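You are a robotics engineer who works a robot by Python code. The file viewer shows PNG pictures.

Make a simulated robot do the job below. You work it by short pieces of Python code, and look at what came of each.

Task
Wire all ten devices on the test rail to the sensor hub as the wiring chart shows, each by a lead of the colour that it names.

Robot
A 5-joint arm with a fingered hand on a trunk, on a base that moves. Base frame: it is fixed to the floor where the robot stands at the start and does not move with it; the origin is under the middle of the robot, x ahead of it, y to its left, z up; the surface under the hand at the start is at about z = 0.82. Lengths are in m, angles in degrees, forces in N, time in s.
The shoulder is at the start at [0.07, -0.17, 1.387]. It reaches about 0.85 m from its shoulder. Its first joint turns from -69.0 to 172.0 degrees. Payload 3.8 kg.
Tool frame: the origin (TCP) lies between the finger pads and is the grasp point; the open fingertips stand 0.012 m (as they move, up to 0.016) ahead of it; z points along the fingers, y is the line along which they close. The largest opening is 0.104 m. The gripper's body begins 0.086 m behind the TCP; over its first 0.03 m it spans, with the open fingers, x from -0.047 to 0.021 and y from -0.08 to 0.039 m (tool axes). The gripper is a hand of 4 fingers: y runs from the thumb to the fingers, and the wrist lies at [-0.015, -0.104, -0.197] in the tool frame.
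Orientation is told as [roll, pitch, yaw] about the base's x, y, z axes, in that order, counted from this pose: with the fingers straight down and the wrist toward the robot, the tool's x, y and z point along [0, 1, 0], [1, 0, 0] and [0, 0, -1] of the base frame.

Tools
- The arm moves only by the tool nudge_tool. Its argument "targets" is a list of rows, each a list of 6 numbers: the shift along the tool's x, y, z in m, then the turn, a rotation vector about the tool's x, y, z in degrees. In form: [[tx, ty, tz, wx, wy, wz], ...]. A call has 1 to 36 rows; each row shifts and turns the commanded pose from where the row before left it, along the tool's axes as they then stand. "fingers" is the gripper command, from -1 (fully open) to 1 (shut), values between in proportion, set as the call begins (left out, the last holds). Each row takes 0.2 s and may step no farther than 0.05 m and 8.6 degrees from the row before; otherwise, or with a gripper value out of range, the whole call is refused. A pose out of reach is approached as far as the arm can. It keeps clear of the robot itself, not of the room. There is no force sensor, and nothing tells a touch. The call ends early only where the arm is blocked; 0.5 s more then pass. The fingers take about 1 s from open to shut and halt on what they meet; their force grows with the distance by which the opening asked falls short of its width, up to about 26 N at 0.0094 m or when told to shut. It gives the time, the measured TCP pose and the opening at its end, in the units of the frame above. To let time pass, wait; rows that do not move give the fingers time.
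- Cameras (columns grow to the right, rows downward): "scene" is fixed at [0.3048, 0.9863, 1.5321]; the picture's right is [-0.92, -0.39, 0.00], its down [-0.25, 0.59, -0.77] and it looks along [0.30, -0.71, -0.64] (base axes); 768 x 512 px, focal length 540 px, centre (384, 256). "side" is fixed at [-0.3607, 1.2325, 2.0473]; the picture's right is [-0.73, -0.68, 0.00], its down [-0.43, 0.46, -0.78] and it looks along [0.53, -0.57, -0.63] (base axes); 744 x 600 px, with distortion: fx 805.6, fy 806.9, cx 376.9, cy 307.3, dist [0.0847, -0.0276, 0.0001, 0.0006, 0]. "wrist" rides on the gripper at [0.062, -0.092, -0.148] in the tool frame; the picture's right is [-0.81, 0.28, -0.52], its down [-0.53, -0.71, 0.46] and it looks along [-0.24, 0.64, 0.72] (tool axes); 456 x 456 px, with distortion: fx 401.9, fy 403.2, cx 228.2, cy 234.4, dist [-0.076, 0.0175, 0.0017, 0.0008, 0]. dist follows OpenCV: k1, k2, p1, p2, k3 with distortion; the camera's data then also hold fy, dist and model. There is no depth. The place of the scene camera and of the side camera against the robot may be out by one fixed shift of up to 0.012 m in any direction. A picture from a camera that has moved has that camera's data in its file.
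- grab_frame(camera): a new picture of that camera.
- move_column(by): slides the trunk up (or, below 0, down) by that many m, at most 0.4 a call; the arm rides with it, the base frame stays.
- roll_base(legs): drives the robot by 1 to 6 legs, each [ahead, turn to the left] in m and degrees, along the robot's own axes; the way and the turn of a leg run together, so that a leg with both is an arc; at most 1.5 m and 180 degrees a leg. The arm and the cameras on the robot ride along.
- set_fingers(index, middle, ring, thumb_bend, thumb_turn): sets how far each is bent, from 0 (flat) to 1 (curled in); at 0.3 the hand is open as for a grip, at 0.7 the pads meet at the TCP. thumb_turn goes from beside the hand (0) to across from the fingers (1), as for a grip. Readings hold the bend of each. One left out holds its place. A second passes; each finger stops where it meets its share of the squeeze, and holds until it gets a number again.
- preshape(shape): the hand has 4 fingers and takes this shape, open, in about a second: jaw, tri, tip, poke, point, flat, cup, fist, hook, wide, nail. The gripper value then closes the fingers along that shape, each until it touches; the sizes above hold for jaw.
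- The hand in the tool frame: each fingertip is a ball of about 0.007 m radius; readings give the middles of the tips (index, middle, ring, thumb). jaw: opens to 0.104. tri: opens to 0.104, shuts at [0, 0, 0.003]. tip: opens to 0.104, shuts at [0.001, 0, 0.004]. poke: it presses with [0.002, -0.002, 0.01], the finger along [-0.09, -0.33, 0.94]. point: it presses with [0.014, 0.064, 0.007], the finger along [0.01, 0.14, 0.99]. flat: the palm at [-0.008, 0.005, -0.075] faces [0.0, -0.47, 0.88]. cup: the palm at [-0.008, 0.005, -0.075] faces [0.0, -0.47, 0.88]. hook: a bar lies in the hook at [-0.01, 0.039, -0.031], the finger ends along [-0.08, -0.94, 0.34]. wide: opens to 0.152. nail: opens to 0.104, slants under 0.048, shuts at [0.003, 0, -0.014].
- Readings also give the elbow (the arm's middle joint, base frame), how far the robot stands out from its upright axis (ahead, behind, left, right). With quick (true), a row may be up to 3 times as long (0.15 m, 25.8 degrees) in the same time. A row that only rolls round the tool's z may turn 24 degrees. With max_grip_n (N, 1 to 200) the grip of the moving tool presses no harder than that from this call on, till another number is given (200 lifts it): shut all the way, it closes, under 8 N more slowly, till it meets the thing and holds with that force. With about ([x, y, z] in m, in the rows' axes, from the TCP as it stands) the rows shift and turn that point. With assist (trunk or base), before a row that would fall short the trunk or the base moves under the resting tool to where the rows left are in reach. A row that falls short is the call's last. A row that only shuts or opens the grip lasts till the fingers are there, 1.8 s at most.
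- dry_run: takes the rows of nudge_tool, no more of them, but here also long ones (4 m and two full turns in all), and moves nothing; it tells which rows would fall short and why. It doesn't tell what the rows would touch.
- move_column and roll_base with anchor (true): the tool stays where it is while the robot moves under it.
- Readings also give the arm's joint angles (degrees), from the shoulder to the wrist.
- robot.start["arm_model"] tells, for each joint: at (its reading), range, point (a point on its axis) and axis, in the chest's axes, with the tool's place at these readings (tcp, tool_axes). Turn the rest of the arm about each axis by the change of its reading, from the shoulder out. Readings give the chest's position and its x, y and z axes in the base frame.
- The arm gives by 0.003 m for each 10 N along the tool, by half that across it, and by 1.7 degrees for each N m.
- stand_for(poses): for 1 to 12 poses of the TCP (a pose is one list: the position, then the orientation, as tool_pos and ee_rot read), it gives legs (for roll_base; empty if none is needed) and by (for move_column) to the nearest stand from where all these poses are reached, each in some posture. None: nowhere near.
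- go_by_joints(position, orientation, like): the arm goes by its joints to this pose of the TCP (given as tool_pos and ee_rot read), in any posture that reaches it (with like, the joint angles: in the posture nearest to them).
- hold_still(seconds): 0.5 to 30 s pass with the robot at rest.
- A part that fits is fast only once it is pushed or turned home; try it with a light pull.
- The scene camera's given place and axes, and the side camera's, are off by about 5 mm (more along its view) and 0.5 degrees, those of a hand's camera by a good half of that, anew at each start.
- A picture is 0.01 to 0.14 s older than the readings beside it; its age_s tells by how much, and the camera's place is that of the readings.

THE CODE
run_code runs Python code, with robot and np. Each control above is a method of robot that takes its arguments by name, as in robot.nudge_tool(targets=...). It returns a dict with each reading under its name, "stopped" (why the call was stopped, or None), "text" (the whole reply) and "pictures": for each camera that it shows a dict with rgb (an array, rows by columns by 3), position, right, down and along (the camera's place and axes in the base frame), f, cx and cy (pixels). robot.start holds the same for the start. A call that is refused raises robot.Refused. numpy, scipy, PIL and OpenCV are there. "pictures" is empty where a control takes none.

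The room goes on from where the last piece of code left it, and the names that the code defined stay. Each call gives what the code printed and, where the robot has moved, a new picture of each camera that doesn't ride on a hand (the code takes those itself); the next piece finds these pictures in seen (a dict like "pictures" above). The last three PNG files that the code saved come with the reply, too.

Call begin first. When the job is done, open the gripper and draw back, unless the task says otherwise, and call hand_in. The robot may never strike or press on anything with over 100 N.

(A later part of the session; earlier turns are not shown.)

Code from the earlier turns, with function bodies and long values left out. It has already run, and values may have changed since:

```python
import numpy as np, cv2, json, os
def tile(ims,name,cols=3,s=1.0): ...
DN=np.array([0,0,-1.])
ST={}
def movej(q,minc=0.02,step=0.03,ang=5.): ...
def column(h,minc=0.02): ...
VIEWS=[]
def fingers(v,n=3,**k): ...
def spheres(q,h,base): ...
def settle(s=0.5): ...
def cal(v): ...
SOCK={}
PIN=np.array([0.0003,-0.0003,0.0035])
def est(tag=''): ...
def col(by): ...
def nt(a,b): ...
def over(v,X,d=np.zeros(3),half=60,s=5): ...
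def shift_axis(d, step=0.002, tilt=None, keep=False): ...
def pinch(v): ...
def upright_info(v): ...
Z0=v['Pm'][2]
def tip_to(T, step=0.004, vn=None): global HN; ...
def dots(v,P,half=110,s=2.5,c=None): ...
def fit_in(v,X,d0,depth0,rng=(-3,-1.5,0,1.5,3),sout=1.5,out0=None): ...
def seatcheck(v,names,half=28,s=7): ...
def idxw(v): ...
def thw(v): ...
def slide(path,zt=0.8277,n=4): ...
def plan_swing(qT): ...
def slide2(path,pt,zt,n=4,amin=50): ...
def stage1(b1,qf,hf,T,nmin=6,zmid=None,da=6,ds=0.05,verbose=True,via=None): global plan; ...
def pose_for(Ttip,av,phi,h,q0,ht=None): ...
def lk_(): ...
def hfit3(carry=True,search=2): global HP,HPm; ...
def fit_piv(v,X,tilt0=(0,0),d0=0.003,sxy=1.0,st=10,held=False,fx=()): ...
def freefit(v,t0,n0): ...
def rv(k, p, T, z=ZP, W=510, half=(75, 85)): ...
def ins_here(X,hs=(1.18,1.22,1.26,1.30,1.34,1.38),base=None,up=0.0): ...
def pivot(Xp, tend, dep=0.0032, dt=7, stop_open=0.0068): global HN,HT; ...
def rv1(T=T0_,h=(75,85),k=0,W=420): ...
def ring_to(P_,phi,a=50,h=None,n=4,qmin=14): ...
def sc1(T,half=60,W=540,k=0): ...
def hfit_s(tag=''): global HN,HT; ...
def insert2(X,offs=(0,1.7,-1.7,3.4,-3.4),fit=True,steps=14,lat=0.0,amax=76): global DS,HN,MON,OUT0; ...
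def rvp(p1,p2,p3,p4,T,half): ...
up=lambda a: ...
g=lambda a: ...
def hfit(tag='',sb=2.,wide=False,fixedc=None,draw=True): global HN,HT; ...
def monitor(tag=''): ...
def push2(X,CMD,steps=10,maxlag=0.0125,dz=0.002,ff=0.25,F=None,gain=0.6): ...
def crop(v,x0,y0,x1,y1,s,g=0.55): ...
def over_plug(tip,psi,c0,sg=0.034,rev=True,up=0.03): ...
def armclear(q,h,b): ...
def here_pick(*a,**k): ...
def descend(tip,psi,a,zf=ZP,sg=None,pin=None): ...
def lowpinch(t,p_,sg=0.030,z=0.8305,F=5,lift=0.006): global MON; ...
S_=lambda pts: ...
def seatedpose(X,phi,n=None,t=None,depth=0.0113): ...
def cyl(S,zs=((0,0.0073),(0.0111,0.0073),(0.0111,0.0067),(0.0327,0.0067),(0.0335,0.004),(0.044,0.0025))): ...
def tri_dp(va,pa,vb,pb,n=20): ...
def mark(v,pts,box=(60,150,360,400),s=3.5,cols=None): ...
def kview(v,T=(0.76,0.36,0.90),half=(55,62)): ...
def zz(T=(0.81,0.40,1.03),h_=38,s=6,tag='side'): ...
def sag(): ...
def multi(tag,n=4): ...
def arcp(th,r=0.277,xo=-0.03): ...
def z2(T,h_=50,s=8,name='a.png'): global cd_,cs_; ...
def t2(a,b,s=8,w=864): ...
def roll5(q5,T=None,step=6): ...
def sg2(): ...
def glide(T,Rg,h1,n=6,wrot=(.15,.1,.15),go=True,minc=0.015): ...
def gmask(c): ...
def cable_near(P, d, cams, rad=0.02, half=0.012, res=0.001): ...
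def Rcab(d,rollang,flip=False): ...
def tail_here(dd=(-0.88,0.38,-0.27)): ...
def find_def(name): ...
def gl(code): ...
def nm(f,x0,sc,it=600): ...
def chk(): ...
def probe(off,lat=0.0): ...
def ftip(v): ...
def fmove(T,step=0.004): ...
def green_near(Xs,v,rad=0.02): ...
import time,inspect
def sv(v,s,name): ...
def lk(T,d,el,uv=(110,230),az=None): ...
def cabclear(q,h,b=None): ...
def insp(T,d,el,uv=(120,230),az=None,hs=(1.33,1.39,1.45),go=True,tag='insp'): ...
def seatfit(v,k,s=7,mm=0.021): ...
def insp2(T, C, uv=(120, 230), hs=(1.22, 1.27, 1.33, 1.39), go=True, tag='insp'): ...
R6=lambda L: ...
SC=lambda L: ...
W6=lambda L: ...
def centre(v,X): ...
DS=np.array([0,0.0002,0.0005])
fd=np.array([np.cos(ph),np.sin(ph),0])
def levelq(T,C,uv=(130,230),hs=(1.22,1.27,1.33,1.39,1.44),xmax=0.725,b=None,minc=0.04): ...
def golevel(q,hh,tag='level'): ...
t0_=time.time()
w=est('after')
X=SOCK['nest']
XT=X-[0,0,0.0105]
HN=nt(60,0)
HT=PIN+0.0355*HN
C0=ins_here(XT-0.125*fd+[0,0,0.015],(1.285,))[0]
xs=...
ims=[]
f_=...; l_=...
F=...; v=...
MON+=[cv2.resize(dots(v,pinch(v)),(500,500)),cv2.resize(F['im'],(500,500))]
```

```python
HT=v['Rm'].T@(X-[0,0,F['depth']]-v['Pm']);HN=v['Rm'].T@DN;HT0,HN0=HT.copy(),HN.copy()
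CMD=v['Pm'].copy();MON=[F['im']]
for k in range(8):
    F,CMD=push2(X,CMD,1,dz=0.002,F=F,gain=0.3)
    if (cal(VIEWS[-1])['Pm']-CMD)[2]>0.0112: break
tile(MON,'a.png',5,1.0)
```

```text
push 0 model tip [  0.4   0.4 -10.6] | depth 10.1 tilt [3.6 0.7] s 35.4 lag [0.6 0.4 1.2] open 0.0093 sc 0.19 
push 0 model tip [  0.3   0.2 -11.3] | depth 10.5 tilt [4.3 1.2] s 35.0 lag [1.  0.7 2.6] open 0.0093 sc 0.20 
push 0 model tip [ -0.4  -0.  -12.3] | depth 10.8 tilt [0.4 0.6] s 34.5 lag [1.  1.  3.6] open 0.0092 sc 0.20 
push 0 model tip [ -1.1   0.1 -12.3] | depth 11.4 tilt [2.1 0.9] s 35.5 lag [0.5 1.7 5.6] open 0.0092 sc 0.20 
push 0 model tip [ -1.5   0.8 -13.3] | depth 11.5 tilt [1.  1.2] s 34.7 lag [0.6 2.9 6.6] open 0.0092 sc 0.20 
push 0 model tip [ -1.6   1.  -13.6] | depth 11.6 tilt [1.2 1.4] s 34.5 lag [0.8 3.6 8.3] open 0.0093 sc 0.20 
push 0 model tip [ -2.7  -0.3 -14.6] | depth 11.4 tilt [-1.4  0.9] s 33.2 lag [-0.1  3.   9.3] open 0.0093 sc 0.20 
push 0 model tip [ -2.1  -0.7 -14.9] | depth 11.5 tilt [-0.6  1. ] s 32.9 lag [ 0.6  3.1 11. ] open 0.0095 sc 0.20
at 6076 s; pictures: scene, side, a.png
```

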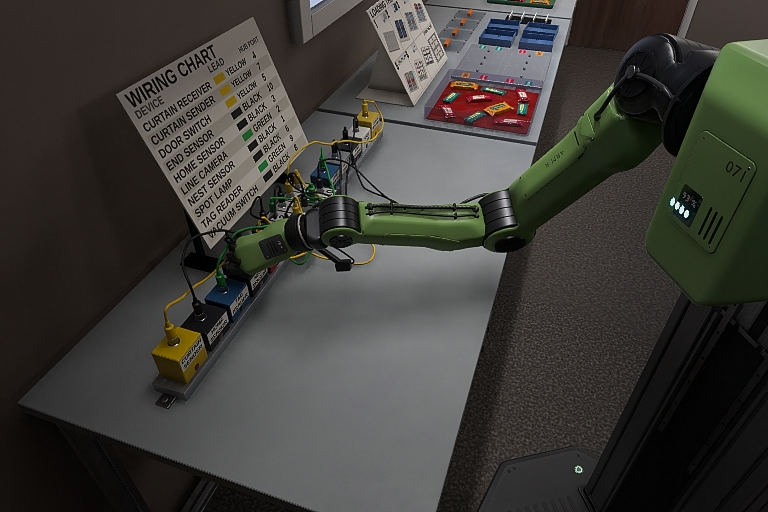

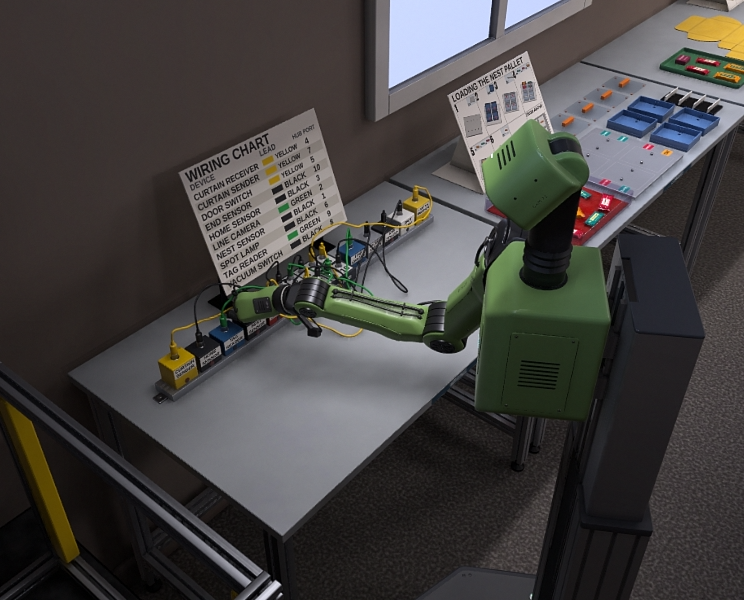

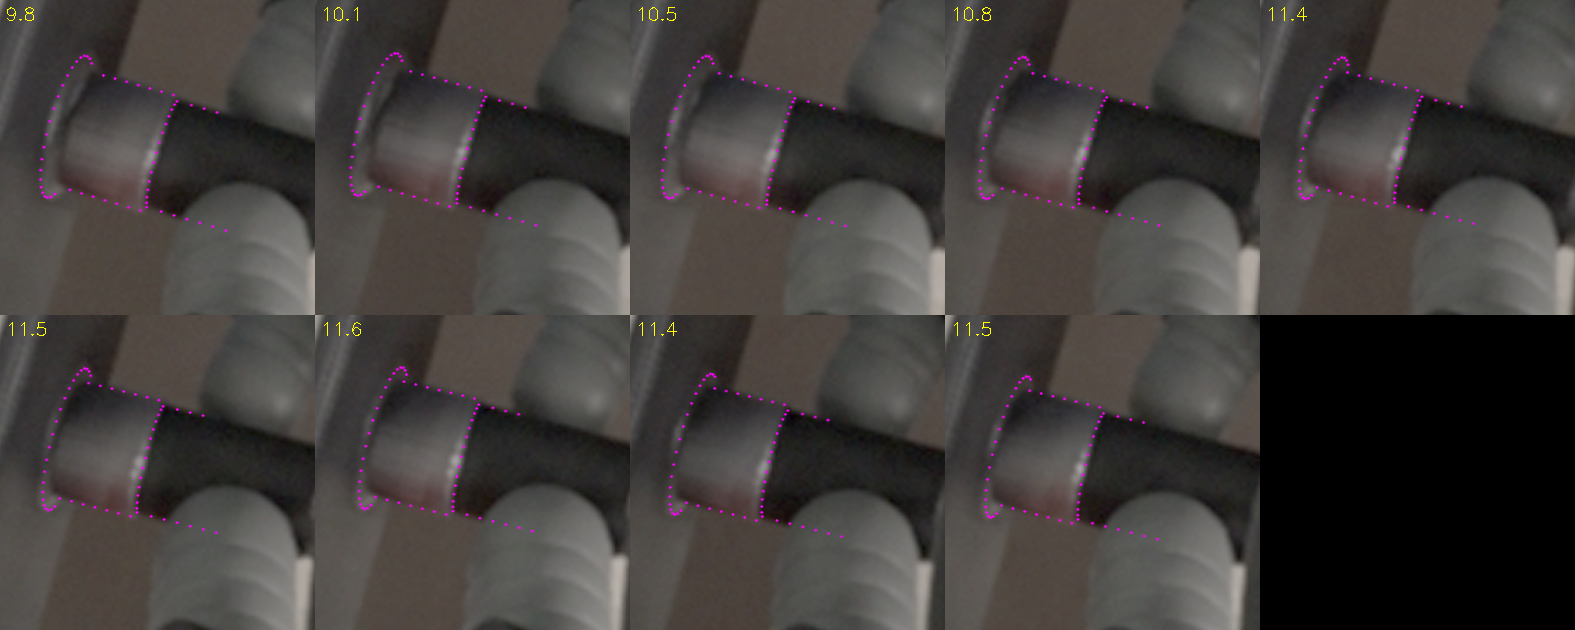

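```python
def stepz(dz,tag='',lat=True):
    global CMD,F
    v=cal(VIEWS[-1]);yt=np.r_[v['Rm'][:2,1],0];lag=v['Pm']-CMD
    d=np.array([0,0,dz])+(0.25*dz*yt if (lag[2]>0.001 and dz>0) else 0)
    r=shift_axis(d,0.0007);CMD=CMD+d;settle();v=est('step');tm=v['Pm']+v['Rm']@HT-X
    F=fit_in(v,X,DS,F['depth'],rng=(-6,-4,-2,-1,0,1.5));MON.append(F['im'])
    print(tag,'cmd z %.1f'%((CMD[2]-Z0)*1000),'model tip',np.round(tm*1000,1),'| depth %.1f'%(F['depth']*1000),'tilt',np.round(F['tilt'],1),'s %.1f'%(F['s']*1000),'lag',np.round((v['Pm']-CMD)*1000,1),'open',ST['r']['opening'],'sc %.2f'%F['score']);return v
Z0=CMD[2]+0.016;MON=[]
for dz in (0.005,0.004,0.002,0.002,0.002,0.002): v=stepz(dz)
tile(MON,'a.png',6,0.85)
```

```text
cmd z -11.0 model tip [ -2.5  -0.9 -14.2] | depth 11.7 tilt [-0.8  0.5] s 33.8 lag [-0.2  1.8  6.7] open 0.0094 sc 0.20
 cmd z -7.0 model tip [ -2.1  -0.9 -13.7] | depth 11.0 tilt [-0.3  0.8] s 33.1 lag [-0.1  0.9  3.1] open 0.0093 sc 0.20
 cmd z -5.0 model tip [ -1.3  -0.6 -13.9] | depth 11.0 tilt [1.3 0.9] s 32.8 lag [0.6 0.8 0.9] open 0.0093 sc 0.20
 cmd z -3.0 model tip [ -1.7  -0.8 -13.4] | depth 11.3 tilt [0.7 0.6] s 33.9 lag [ 0.3  0.7 -0.6] open 0.0092 sc 0.19
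 cmd z -1.0 model tip [ -0.8  -1.2 -12.3] | depth 10.7 tilt [ 2.9 -1.5] s 33.9 lag [ 1.2  0.3 -1.5] open 0.0093 sc 0.20
 cmd z 1.0 model tip [  0.1  -2.  -11.3] | depth 10.5 tilt [ 4.4 -1.7] s 34.8 lag [ 2.1 -0.4 -2.5] open 0.0093 sc 0.19
at 6085 s; pictures: scene, side, a.png
```

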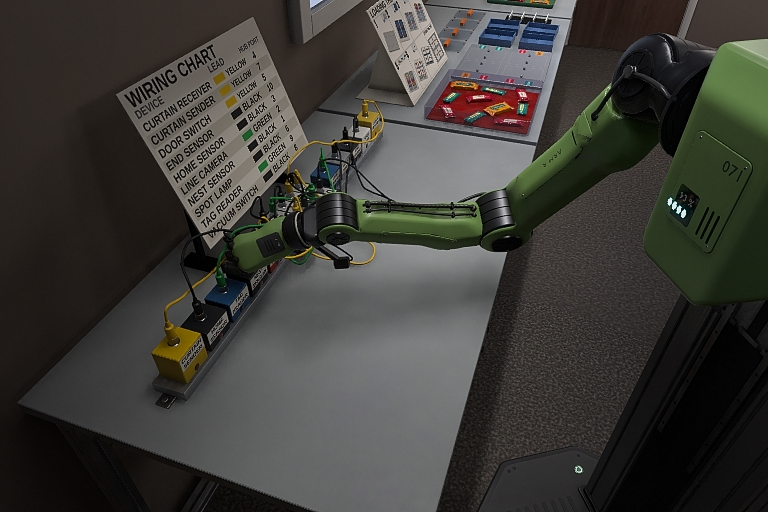

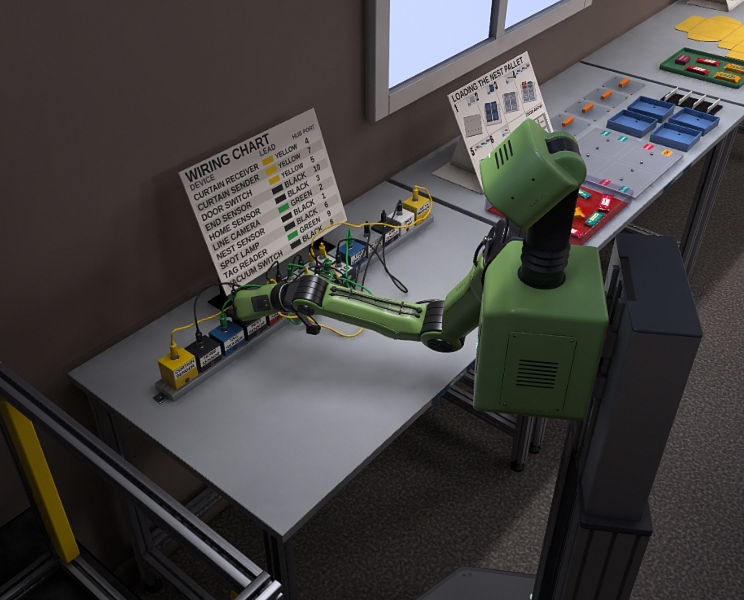

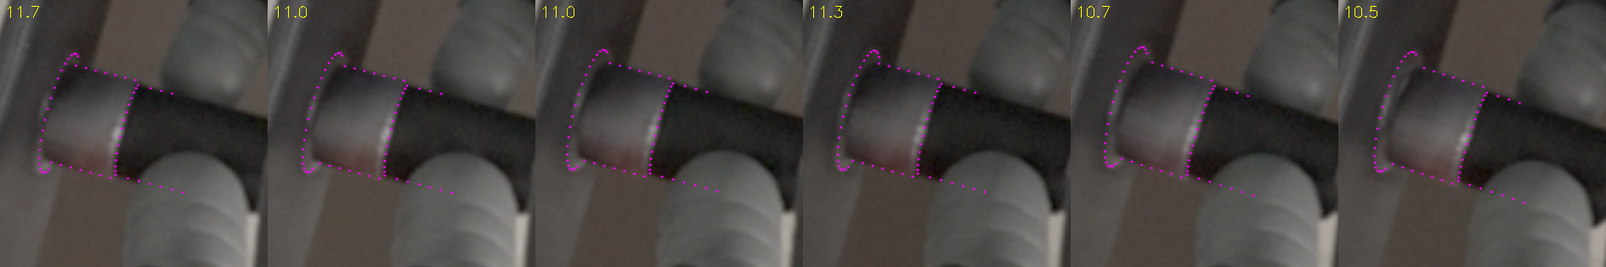

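```python
MON=[];F,CMD=push2(X,CMD,1,dz=0.004,F=F,gain=0.5)
for k in range(3): F,CMD=push2(X,CMD,1,dz=0.0025,F=F,gain=0.4)
v=cal(VIEWS[-1]);lag=v['Pm']-CMD;d_=np.r_[lag[:2],0.0015];shift_axis(d_,0.001);CMD=CMD+d_;settle();v=est('light');F=fit_in(v,X,DS,0.0113,rng=(-1.5,0));MON.append(F['im']);print('light',round(F['depth']*1000,1),np.round((v['Pm']-CMD)*1000,1));centre(v,X)
fingers(0.68,5);settle();v=est('released');F=fit_in(v,X,DS,0.012,rng=(-3,-1.5,0),sout=5);MON.append(F['im']);print('released',round(F['depth']*1000,1),F['tilt']);centre(v,X);seatfit(v,'nest')
tile(MON,'a.png',6,0.85);cv2.imwrite('b.png',cv2.cvtColor(np.rot90(crop(v,60,100,400,456,2.6),1).copy(),cv2.COLOR_RGB2BGR))
```

```text
push 0 model tip [ -1.2  -0.8 -12.5] | depth 10.5 tilt [ 2.4 -0.8] s 33.5 lag [1.7 0.3 0.4] open 0.0092 sc 0.19 
push 0 model tip [ -0.9  -0.9 -13.3] | depth 11.3 tilt [3.  0.6] s 33.8 lag [2.3 0.1 2. ] open 0.0092 sc 0.20 
push 0 model tip [ -2.   -1.3 -13.8] | depth 11.2 tilt [0.4 0.8] s 33.3 lag [1.9 0.4 4. ] open 0.0092 sc 0.20 
push 0 model tip [ -2.9  -0.2 -14.4] | depth 11.5 tilt [-0.6  0.7] s 33.1 lag [1.2 2.1 6. ] open 0.0093 sc 0.20 
light 11.4 [0.3 0.8 5. ]
pinch along -4.0 lat 1.1 z 22.1 open 0.0093
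released 10.1 [ 3.5633 -0.6428]
pinch along -3.5 lat -2.0 z 16.9 open 0.0175
nest depth 9.3 lat 0.0 sc 0.16 dist 0.18
at 6095 s; pictures: scene, side, a.png, b.png
```

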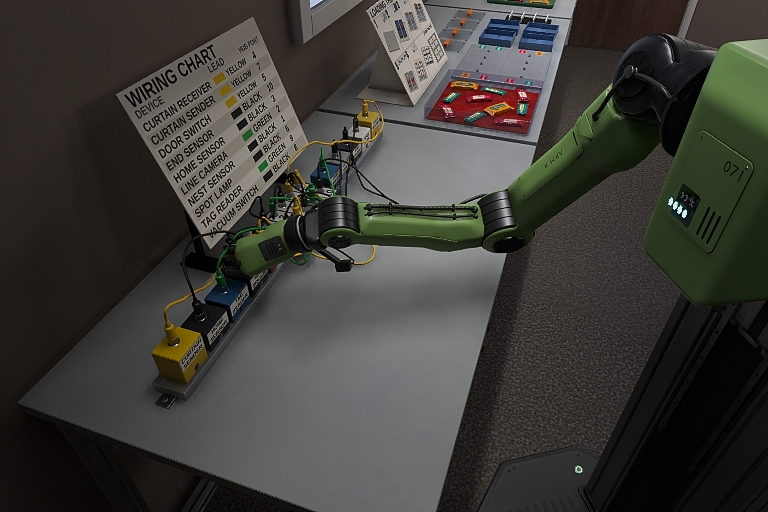

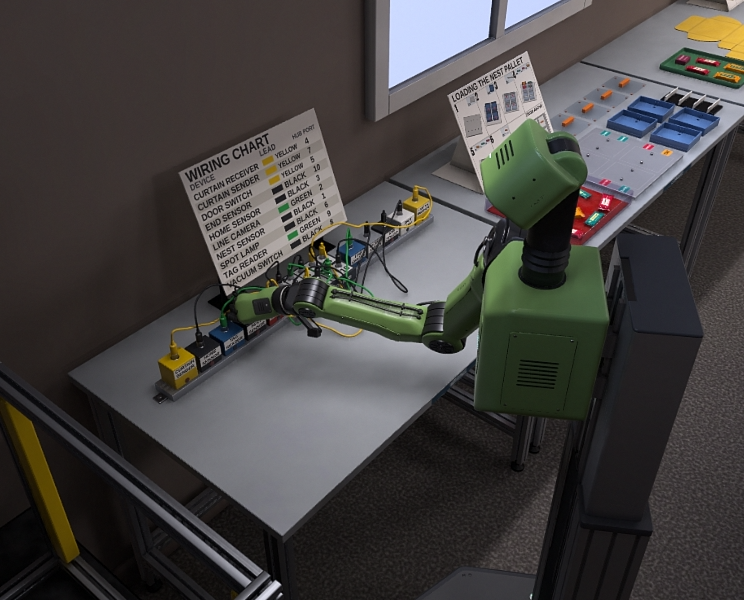

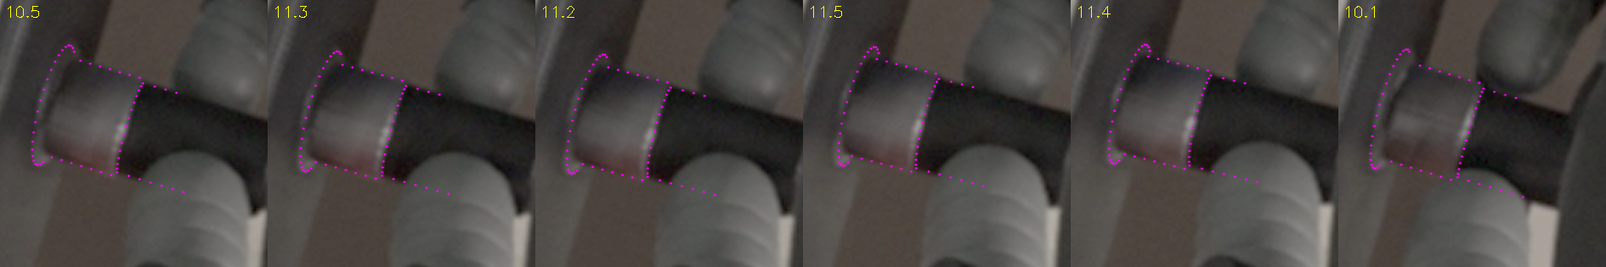

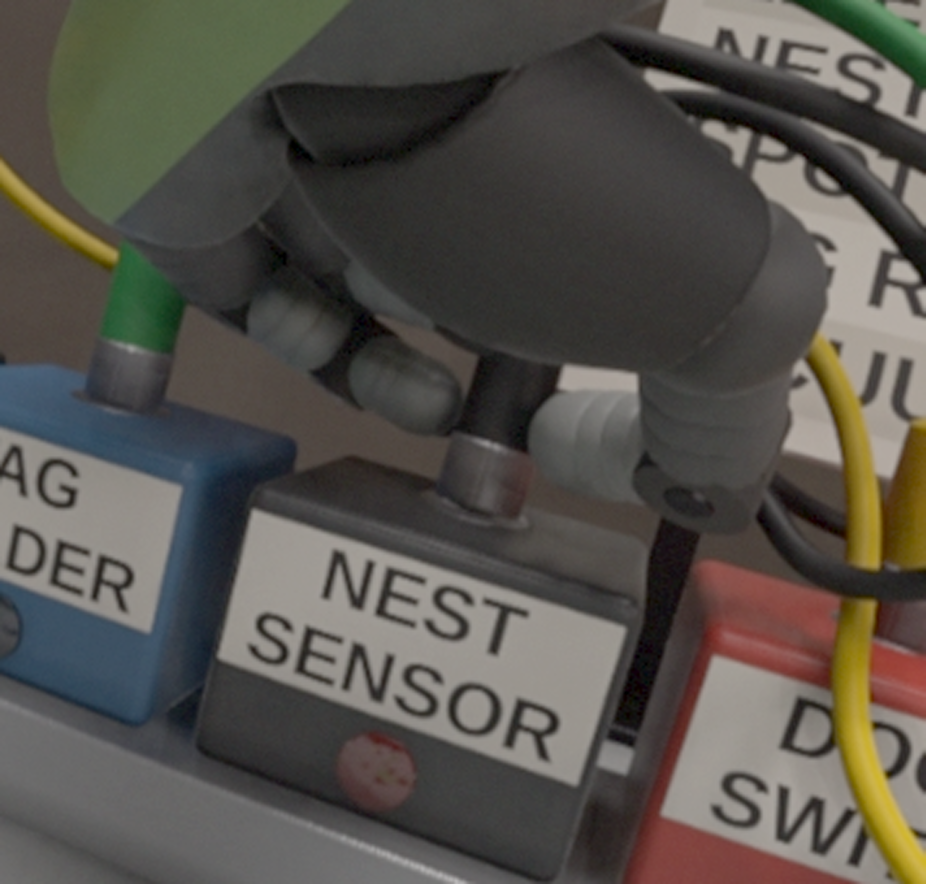

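```python
HN=nt(60,0);HT=PIN+0.0355*HN
fingers(0.58,3);settle();v=est();f_,l_,d=centre(v,X)
for k in range(3):
    e=X-0.0006*f_-0.0002*l_+[0,0,0.0258]-pinch(v)
    if np.linalg.norm(e)>0.0009: shift_axis(e*0.85,0.0015,tilt=DN);settle();v=est('round');f_,l_,d=centre(v,X)
MON=[cv2.resize(dots(v,pinch(v)),(500,500))]
for Fg in (5,11,20):
    fingers(1.0,7 if Fg==5 else 3,max_grip_n=Fg);settle();v=est('firm');centre(v,X)
    F=fit_in(v,X,DS,0.0105,sout=1.5);print('depth %.1f'%(F['depth']*1000),np.round(F['tilt'],1),'s %.1f'%(F['s']*1000),F['score'])
    if ST['r']['opening']<(0.009 if Fg==5 else 0.006): break
MON+=[cv2.resize(dots(v,pinch(v)),(500,500)),cv2.resize(F['im'],(500,500))];tile(MON,'a.png',3,1.0);print(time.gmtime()[3:5])
```

```text
pinch along -2.7 lat -1.5 z 17.2 open 0.0215
pinch along 0.1 lat -0.2 z 24.5 open 0.022
pinch along -0.5 lat 0.2 z 24.4 open 0.0215
pinch along -0.6 lat 0.2 z 25.5 open 0.0221
pinch along -1.6 lat -0.3 z 25.8 open 0.0088
depth 9.7 [ 0.2 -2.8] s 35.5 0.2004142429160362
(14, 8)
at 6104 s; pictures: scene, side, a.png
```

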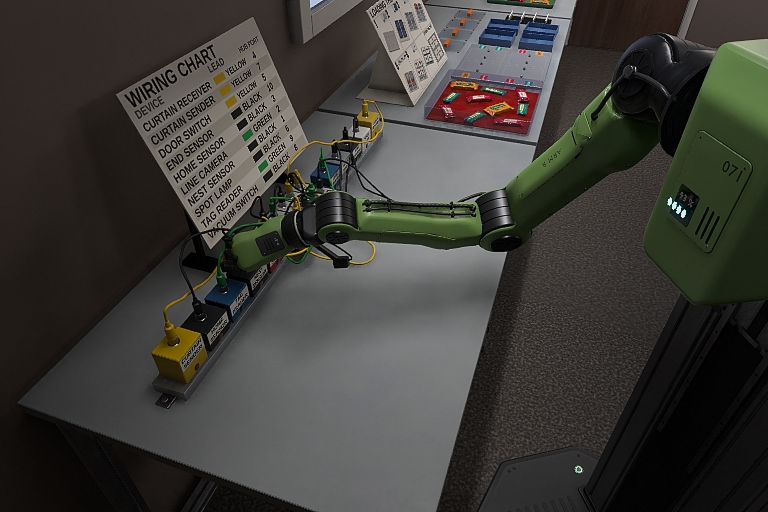

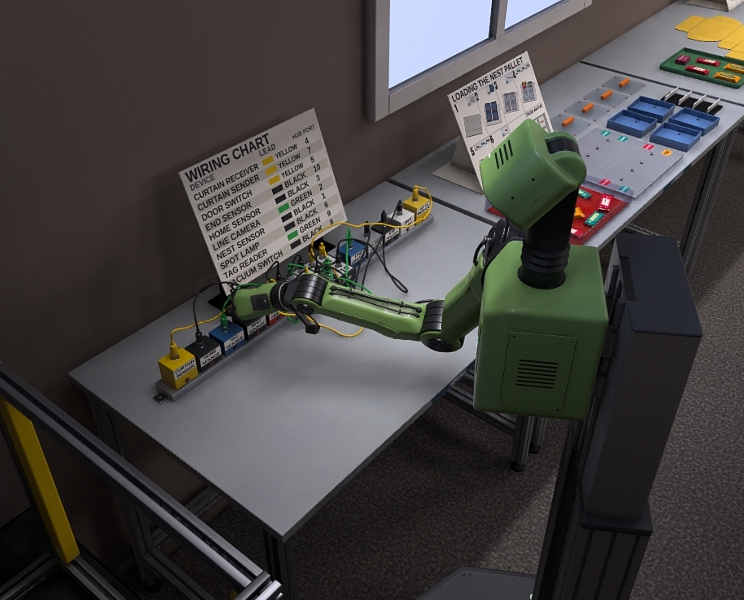

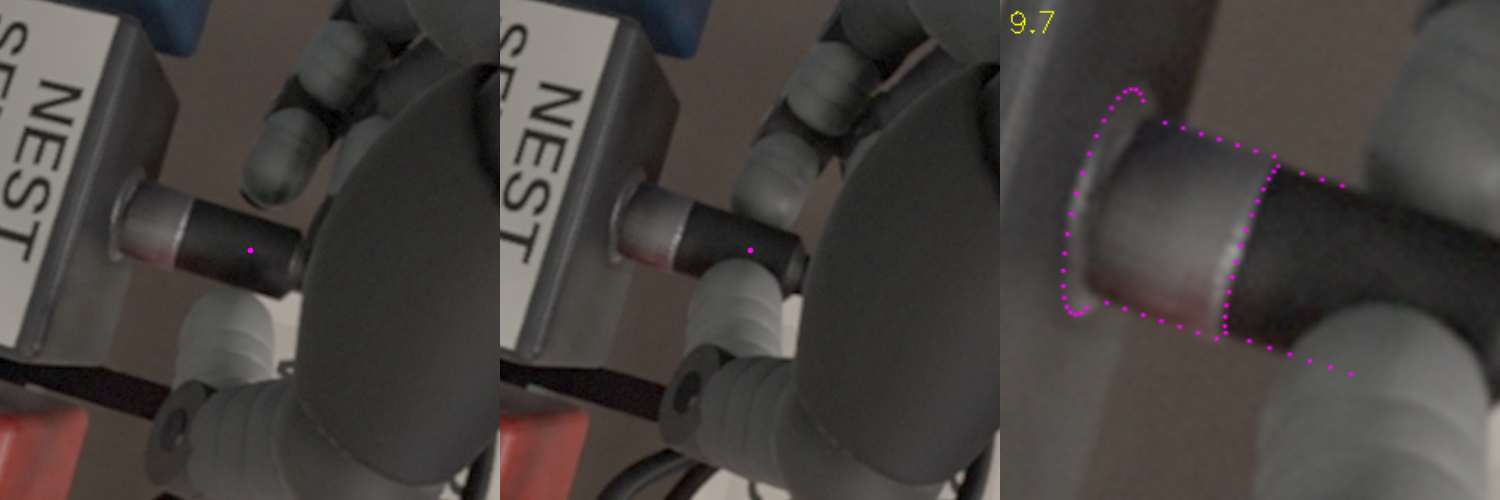

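```python
fingers(0.6,4);settle();v=est();f_,l_,d=centre(v,X)
shift_axis(0.0009*f_-0.0003*l_+[0,0,0.0005],0.001);settle();v=est();f_,l_,d=centre(v,X)
MON=[cv2.resize(dots(v,pinch(v)),(500,500))]
for Fg in (5,11,20):
    fingers(1.0,7 if Fg==5 else 3,max_grip_n=Fg);settle();v=est('firm');centre(v,X)
    F=fit_in(v,X,DS,0.0105,sout=1.5);print('depth %.1f'%(F['depth']*1000),np.round(F['tilt'],1),'s %.1f'%(F['s']*1000),F['score'])
    if ST['r']['opening']<(0.008 if Fg==5 else 0.006): break
MON+=[cv2.resize(dots(v,pinch(v)),(500,500)),cv2.resize(F['im'],(500,500))];tile(MON,'a.png',3,1.0)
```

```text
pinch along -1.1 lat -0.3 z 26.3 open 0.0206
pinch along -1.0 lat -0.5 z 26.2 open 0.0206
pinch along -0.4 lat -1.2 z 26.1 open 0.0092
depth 9.7 [ 0.6 -4.2] s 35.8 0.20150119326113522
pinch along -0.8 lat 0.8 z 26.0 open 0.0083
depth 10.4 [ 4.9 -2.7] s 36.1 0.19954744149015968
pinch along -1.1 lat 0.3 z 25.7 open 0.0082
depth 10.3 [ 4.  -1.6] s 35.8 0.19831755056088587
at 6112 s; pictures: scene, side, a.png
```

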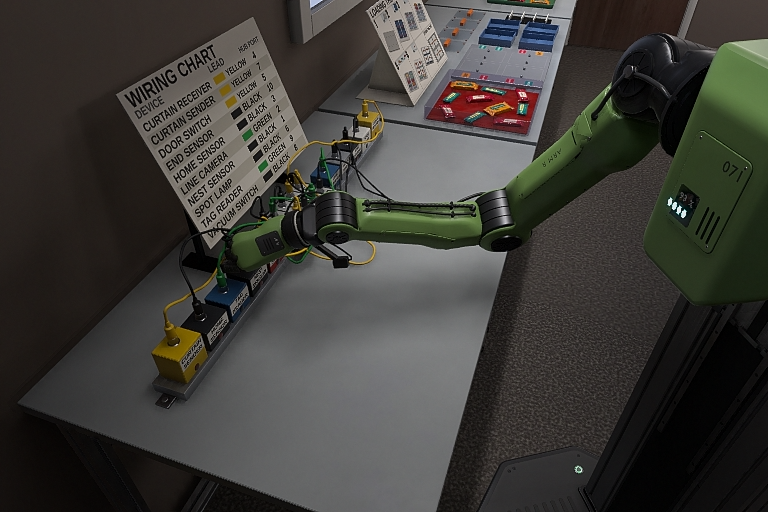

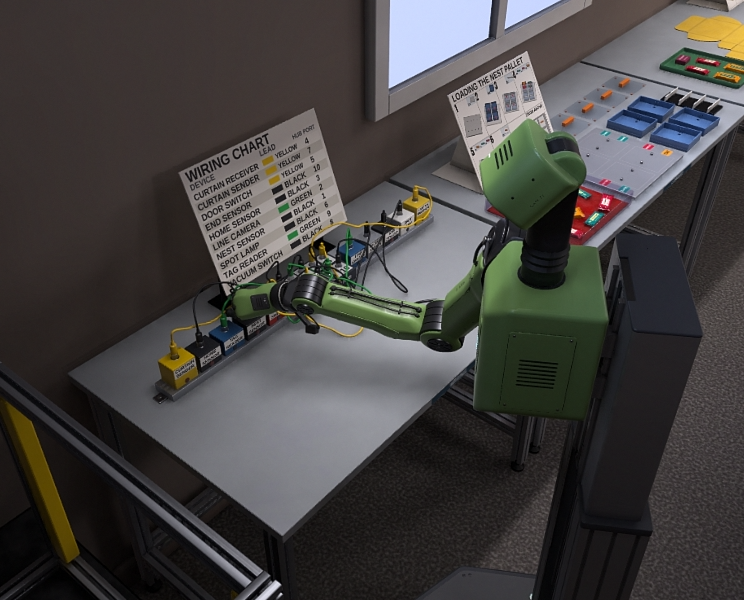

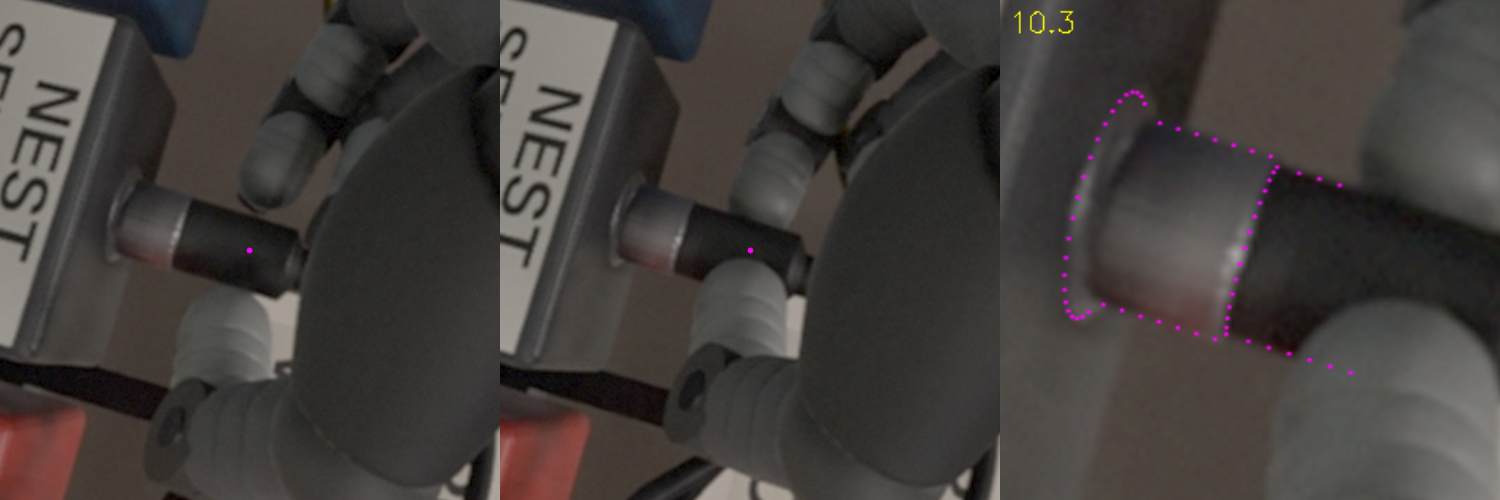

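```python
HT=v['Rm'].T@(X-[0,0,F['depth']]-v['Pm']);HN=v['Rm'].T@DN;HT0,HN0=HT.copy(),HN.copy()
CMD=v['Pm'].copy();Z0=CMD[2];MON=[F['im']]
def steppull(dz):
    global CMD,F
    v=cal(VIEWS[-1]);yt=np.r_[v['Rm'][:2,1],0];lag=v['Pm']-CMD
    lat=-0.3*np.r_[np.tan(np.radians(F['tilt']))*0.026,0];nl=np.linalg.norm(lat);lat*=min(1,0.0006/(nl+1e-9))
    d=np.array([0,0,dz])+0.25*dz*yt*(lag[2]<-0.001)+lat
    shift_axis(d,0.0007);CMD=CMD+d;settle();v=est('step');tm=v['Pm']+v['Rm']@HT-X
    F=fit_in(v,X,DS,F['depth'],rng=(-7,-5.5,-4,-2.5,-1,0,1));MON.append(F['im'])
    print('cmd z %.1f'%((CMD[2]-Z0)*1000),'model tip',np.round(tm*1000,1),'| depth %.1f'%(F['depth']*1000),'tilt',np.round(F['tilt'],1),'s %.1f'%(F['s']*1000),'lag',np.round((v['Pm']-CMD)*1000,1),'open',ST['r']['opening'],'sc %.2f'%F['score']);return v
for k in range(7):
    v=steppull(0.0015)
    if F['depth']<0.0075 or ST['r']['opening']<0.006 or F['s']>0.0405: break
tile(MON,'a.png',4,1.1)
```

```text
cmd z 1.5 model tip [-0.5  0.3 -9.9] | depth 9.9 tilt [ 1.4 -1.9] s 35.9 lag [ 0.1  0.1 -1.2] open 0.0076 sc 0.20
cmd z 3.0 model tip [ -0.6  -0.3 -10.4] | depth 9.7 tilt [-0.  -2.5] s 35.2 lag [ 0.1 -1.1 -3.2] open 0.0076 sc 0.20
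cmd z 4.5 model tip [ -0.   -0.5 -10.5] | depth 9.7 tilt [ 0.4 -2.5] s 35.2 lag [ 0.5 -1.9 -4.7] open 0.0076 sc 0.19
cmd z 6.0 model tip [ 0.4  0.1 -9.8] | depth 10.2 tilt [ 4.9 -1. ] s 35.7 lag [ 0.9 -1.9 -5.5] open 0.0069 sc 0.19
cmd z 7.5 model tip [ 1.1 -0.5 -6.7] | depth 9.1 tilt [ 4.2 -2.2] s 37.8 lag [ 1.9 -3.  -3.9] open 0.0069 sc 0.20
cmd z 9.0 model tip [ 1.3 -0.4 -4.4] | depth 5.9 tilt [ 2.9 -1.7] s 36.2 lag [ 2.4 -3.5 -3.1] open 0.0067 sc 0.19
at 6120 s; pictures: scene, side, a.png
```

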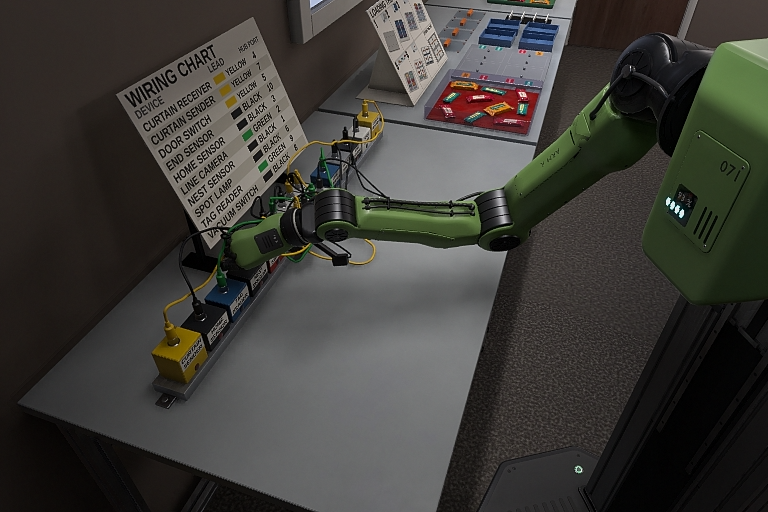

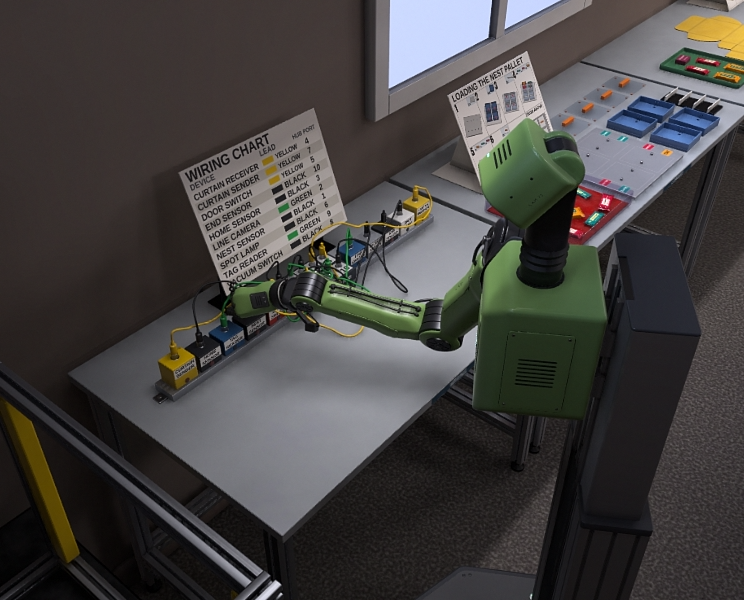

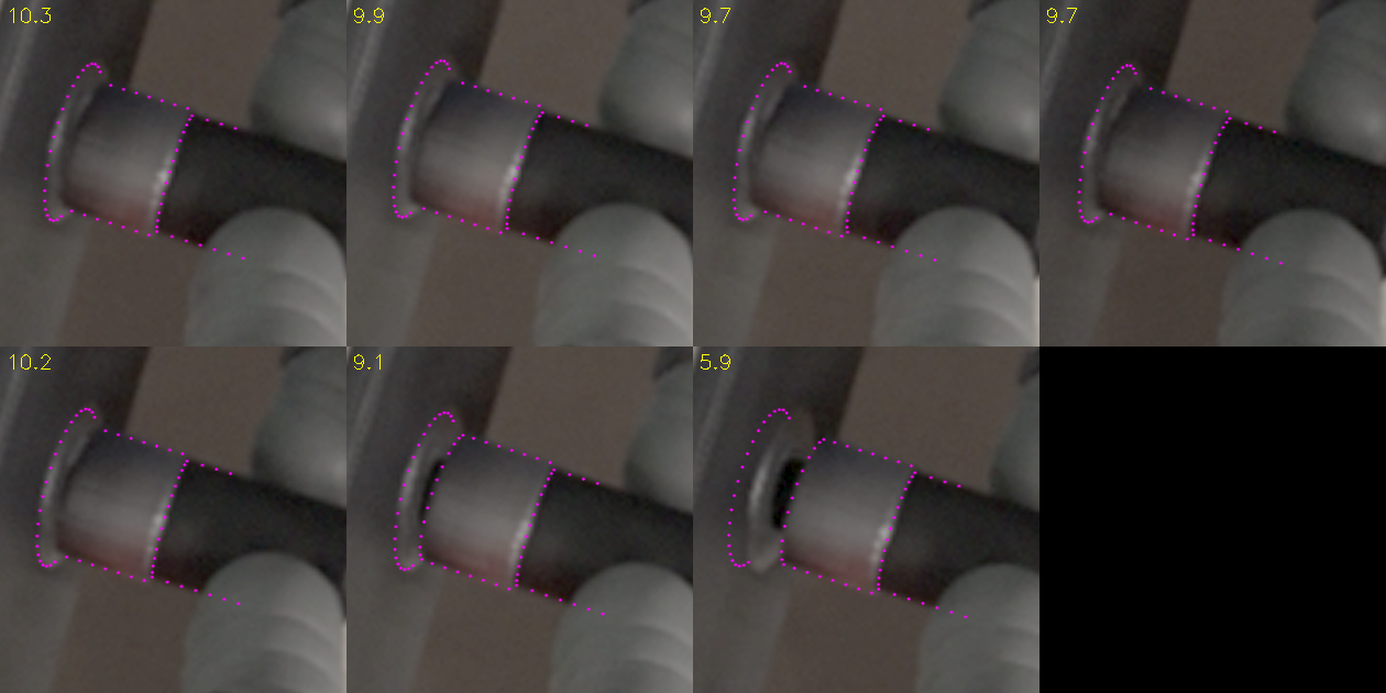

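```python
MON=[];v=steppull(0.001)
if F['depth']>0.0068 and ST['r']['opening']>0.006: v=steppull(0.001)
lag=v['Pm']-CMD;shift_axis(lag,0.001);CMD=CMD+lag;settle();v=est('neutral');F=fit_in(v,X,DS,0.006,rng=(-2,-1,0,1,2));MON.append(F['im']);centre(v,X)
print('depth %.1f'%(F['depth']*1000),np.round(F['tilt'],1),'s %.1f'%(F['s']*1000),F['score'],np.round((v['Pm']-CMD)*1000,1))
HT=v['Rm'].T@(X-[0,0,F['depth']]-v['Pm']);HN=v['Rm'].T@DN;CMD=v['Pm'].copy()
F,CMD=push2(X,CMD,9,F=F,gain=0.4)
```

```text
cmd z 10.0 model tip [ 1.3 -0.2 -4.1] | depth 7.2 tilt [ 3.3 -1.3] s 37.8 lag [ 2.8 -3.7 -3.8] open 0.0067 sc 0.19
cmd z 11.0 model tip [-3.5  2.7 -0.3] | depth -0.4 tilt [-4.2  3.4] s 36.2 lag [-1.7 -1.4 -1. ] open 0.0061 sc 0.17
pinch along -5.7 lat 0.7 z 36.1 open 0.0057
depth 9.5 [-9.1  1.6] s 46.0 0.1499793575760739 [-0.6 -0.  -0.2]
push 0 model tip [ -0.1  -0.7 -10.7] | depth 11.8 tilt [-3.8  3.3] s 47.1 lag [-1.3 -0.5  0.8] open 0.0058 sc 0.16 
push 1 model tip [  1.2  -0.2 -10.5] | depth 10.6 tilt [-3.2  1.3] s 46.1 lag [-1.   0.7  3. ] open 0.0059 sc 0.14 
push 2 model tip [  0.9   0.  -11.1] | depth 10.9 tilt [-5.6  5.5] s 46.0 lag [-2.   1.7  4.5] open 0.0059 sc 0.16 
push 3 model tip [  2.4  -0.3 -12.2] | depth 10.9 tilt [0.6 2.9] s 45.2 lag [-1.2  2.6  5.4] open 0.0061 sc 0.16
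at 6131 s; pictures: scene, side, a.png
```

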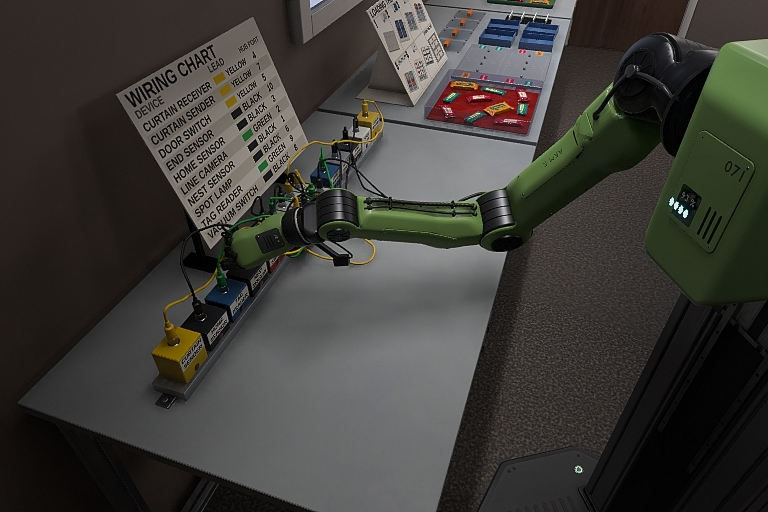

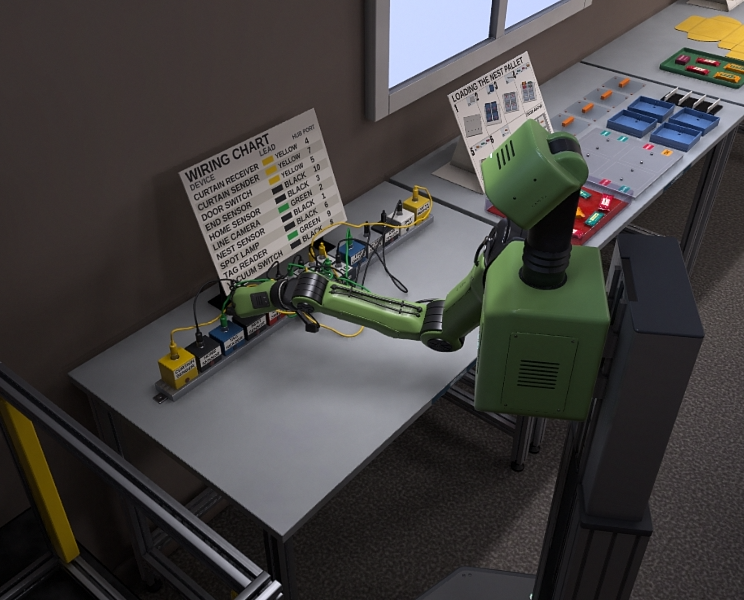

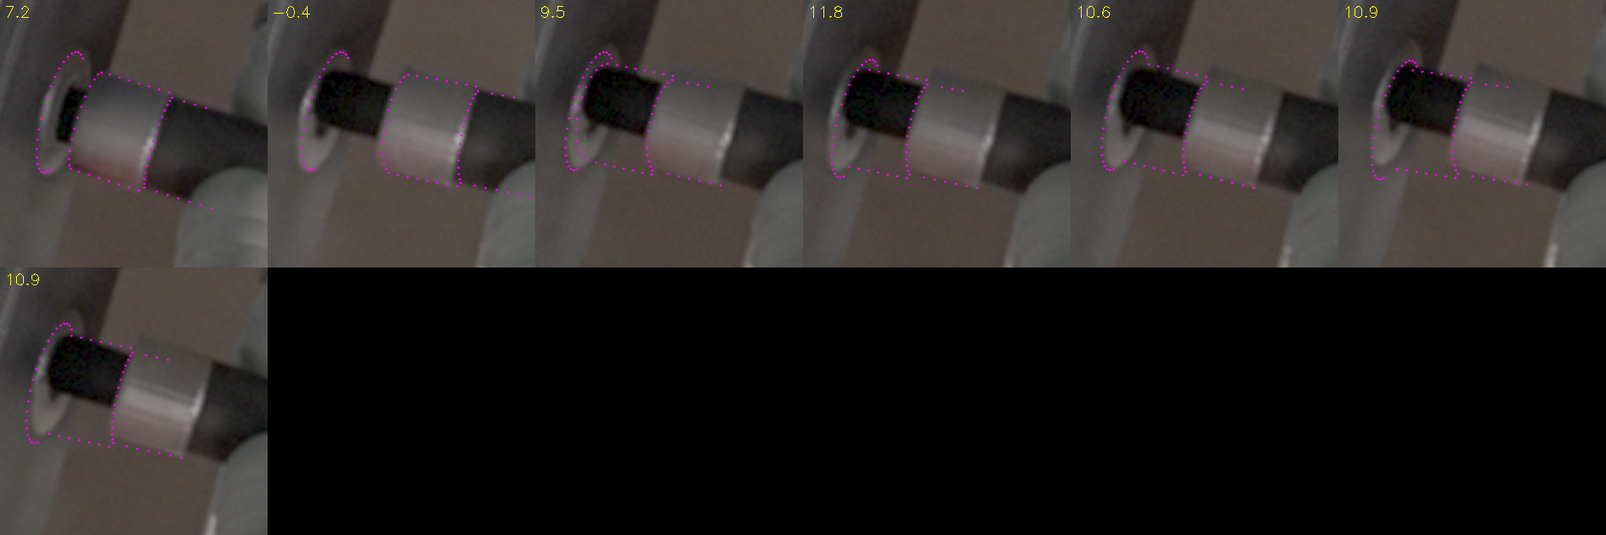

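```python
v=cal(VIEWS[-1]);lag=v['Pm']-CMD
HN=nt(60,0);HT=PIN+0.036*HN;HT0,HN0=HT.copy(),HN.copy()
shift_axis(lag+[0,0,0.005],0.002);settle();MON=[]
v=hfit('out',sb=6,wide=True);upright_info(v);HT0,HN0=HT.copy(),HN.copy();v=hfit('out2',sb=4);upright_info(v);centre(v,X)
tile([cv2.resize(MON[-1],(600,600)),over(v,X,DS,60,5)],'a.png',2);cv2.imwrite('b.png',cv2.cvtColor(np.rot90(crop(v,60,100,400,456,2.6),1).copy(),cv2.COLOR_RGB2BGR))
```

```text
out open 0.0057 tip [33.4 -3.7  1.1] ab [66.  -1.6] grip s 33.7 out 1.6 side -0.7 s 0.204
   tip-X [-5.   1.   4.6] n [-0.11  0.02 -0.99] tilt 6.5 phi -23
out2 open 0.0057 tip [33.4 -3.7  0.9] ab [66.1 -1.7] grip s 33.7 out 1.5 side -0.7 s 0.207
   tip-X [-5.2  1.   4.7] n [-0.12  0.01 -0.99] tilt 6.7 phi -23
pinch along -2.9 lat 0.6 z 38.3 open 0.0057
at 6134 s; pictures: scene, side, a.png, b.png
```

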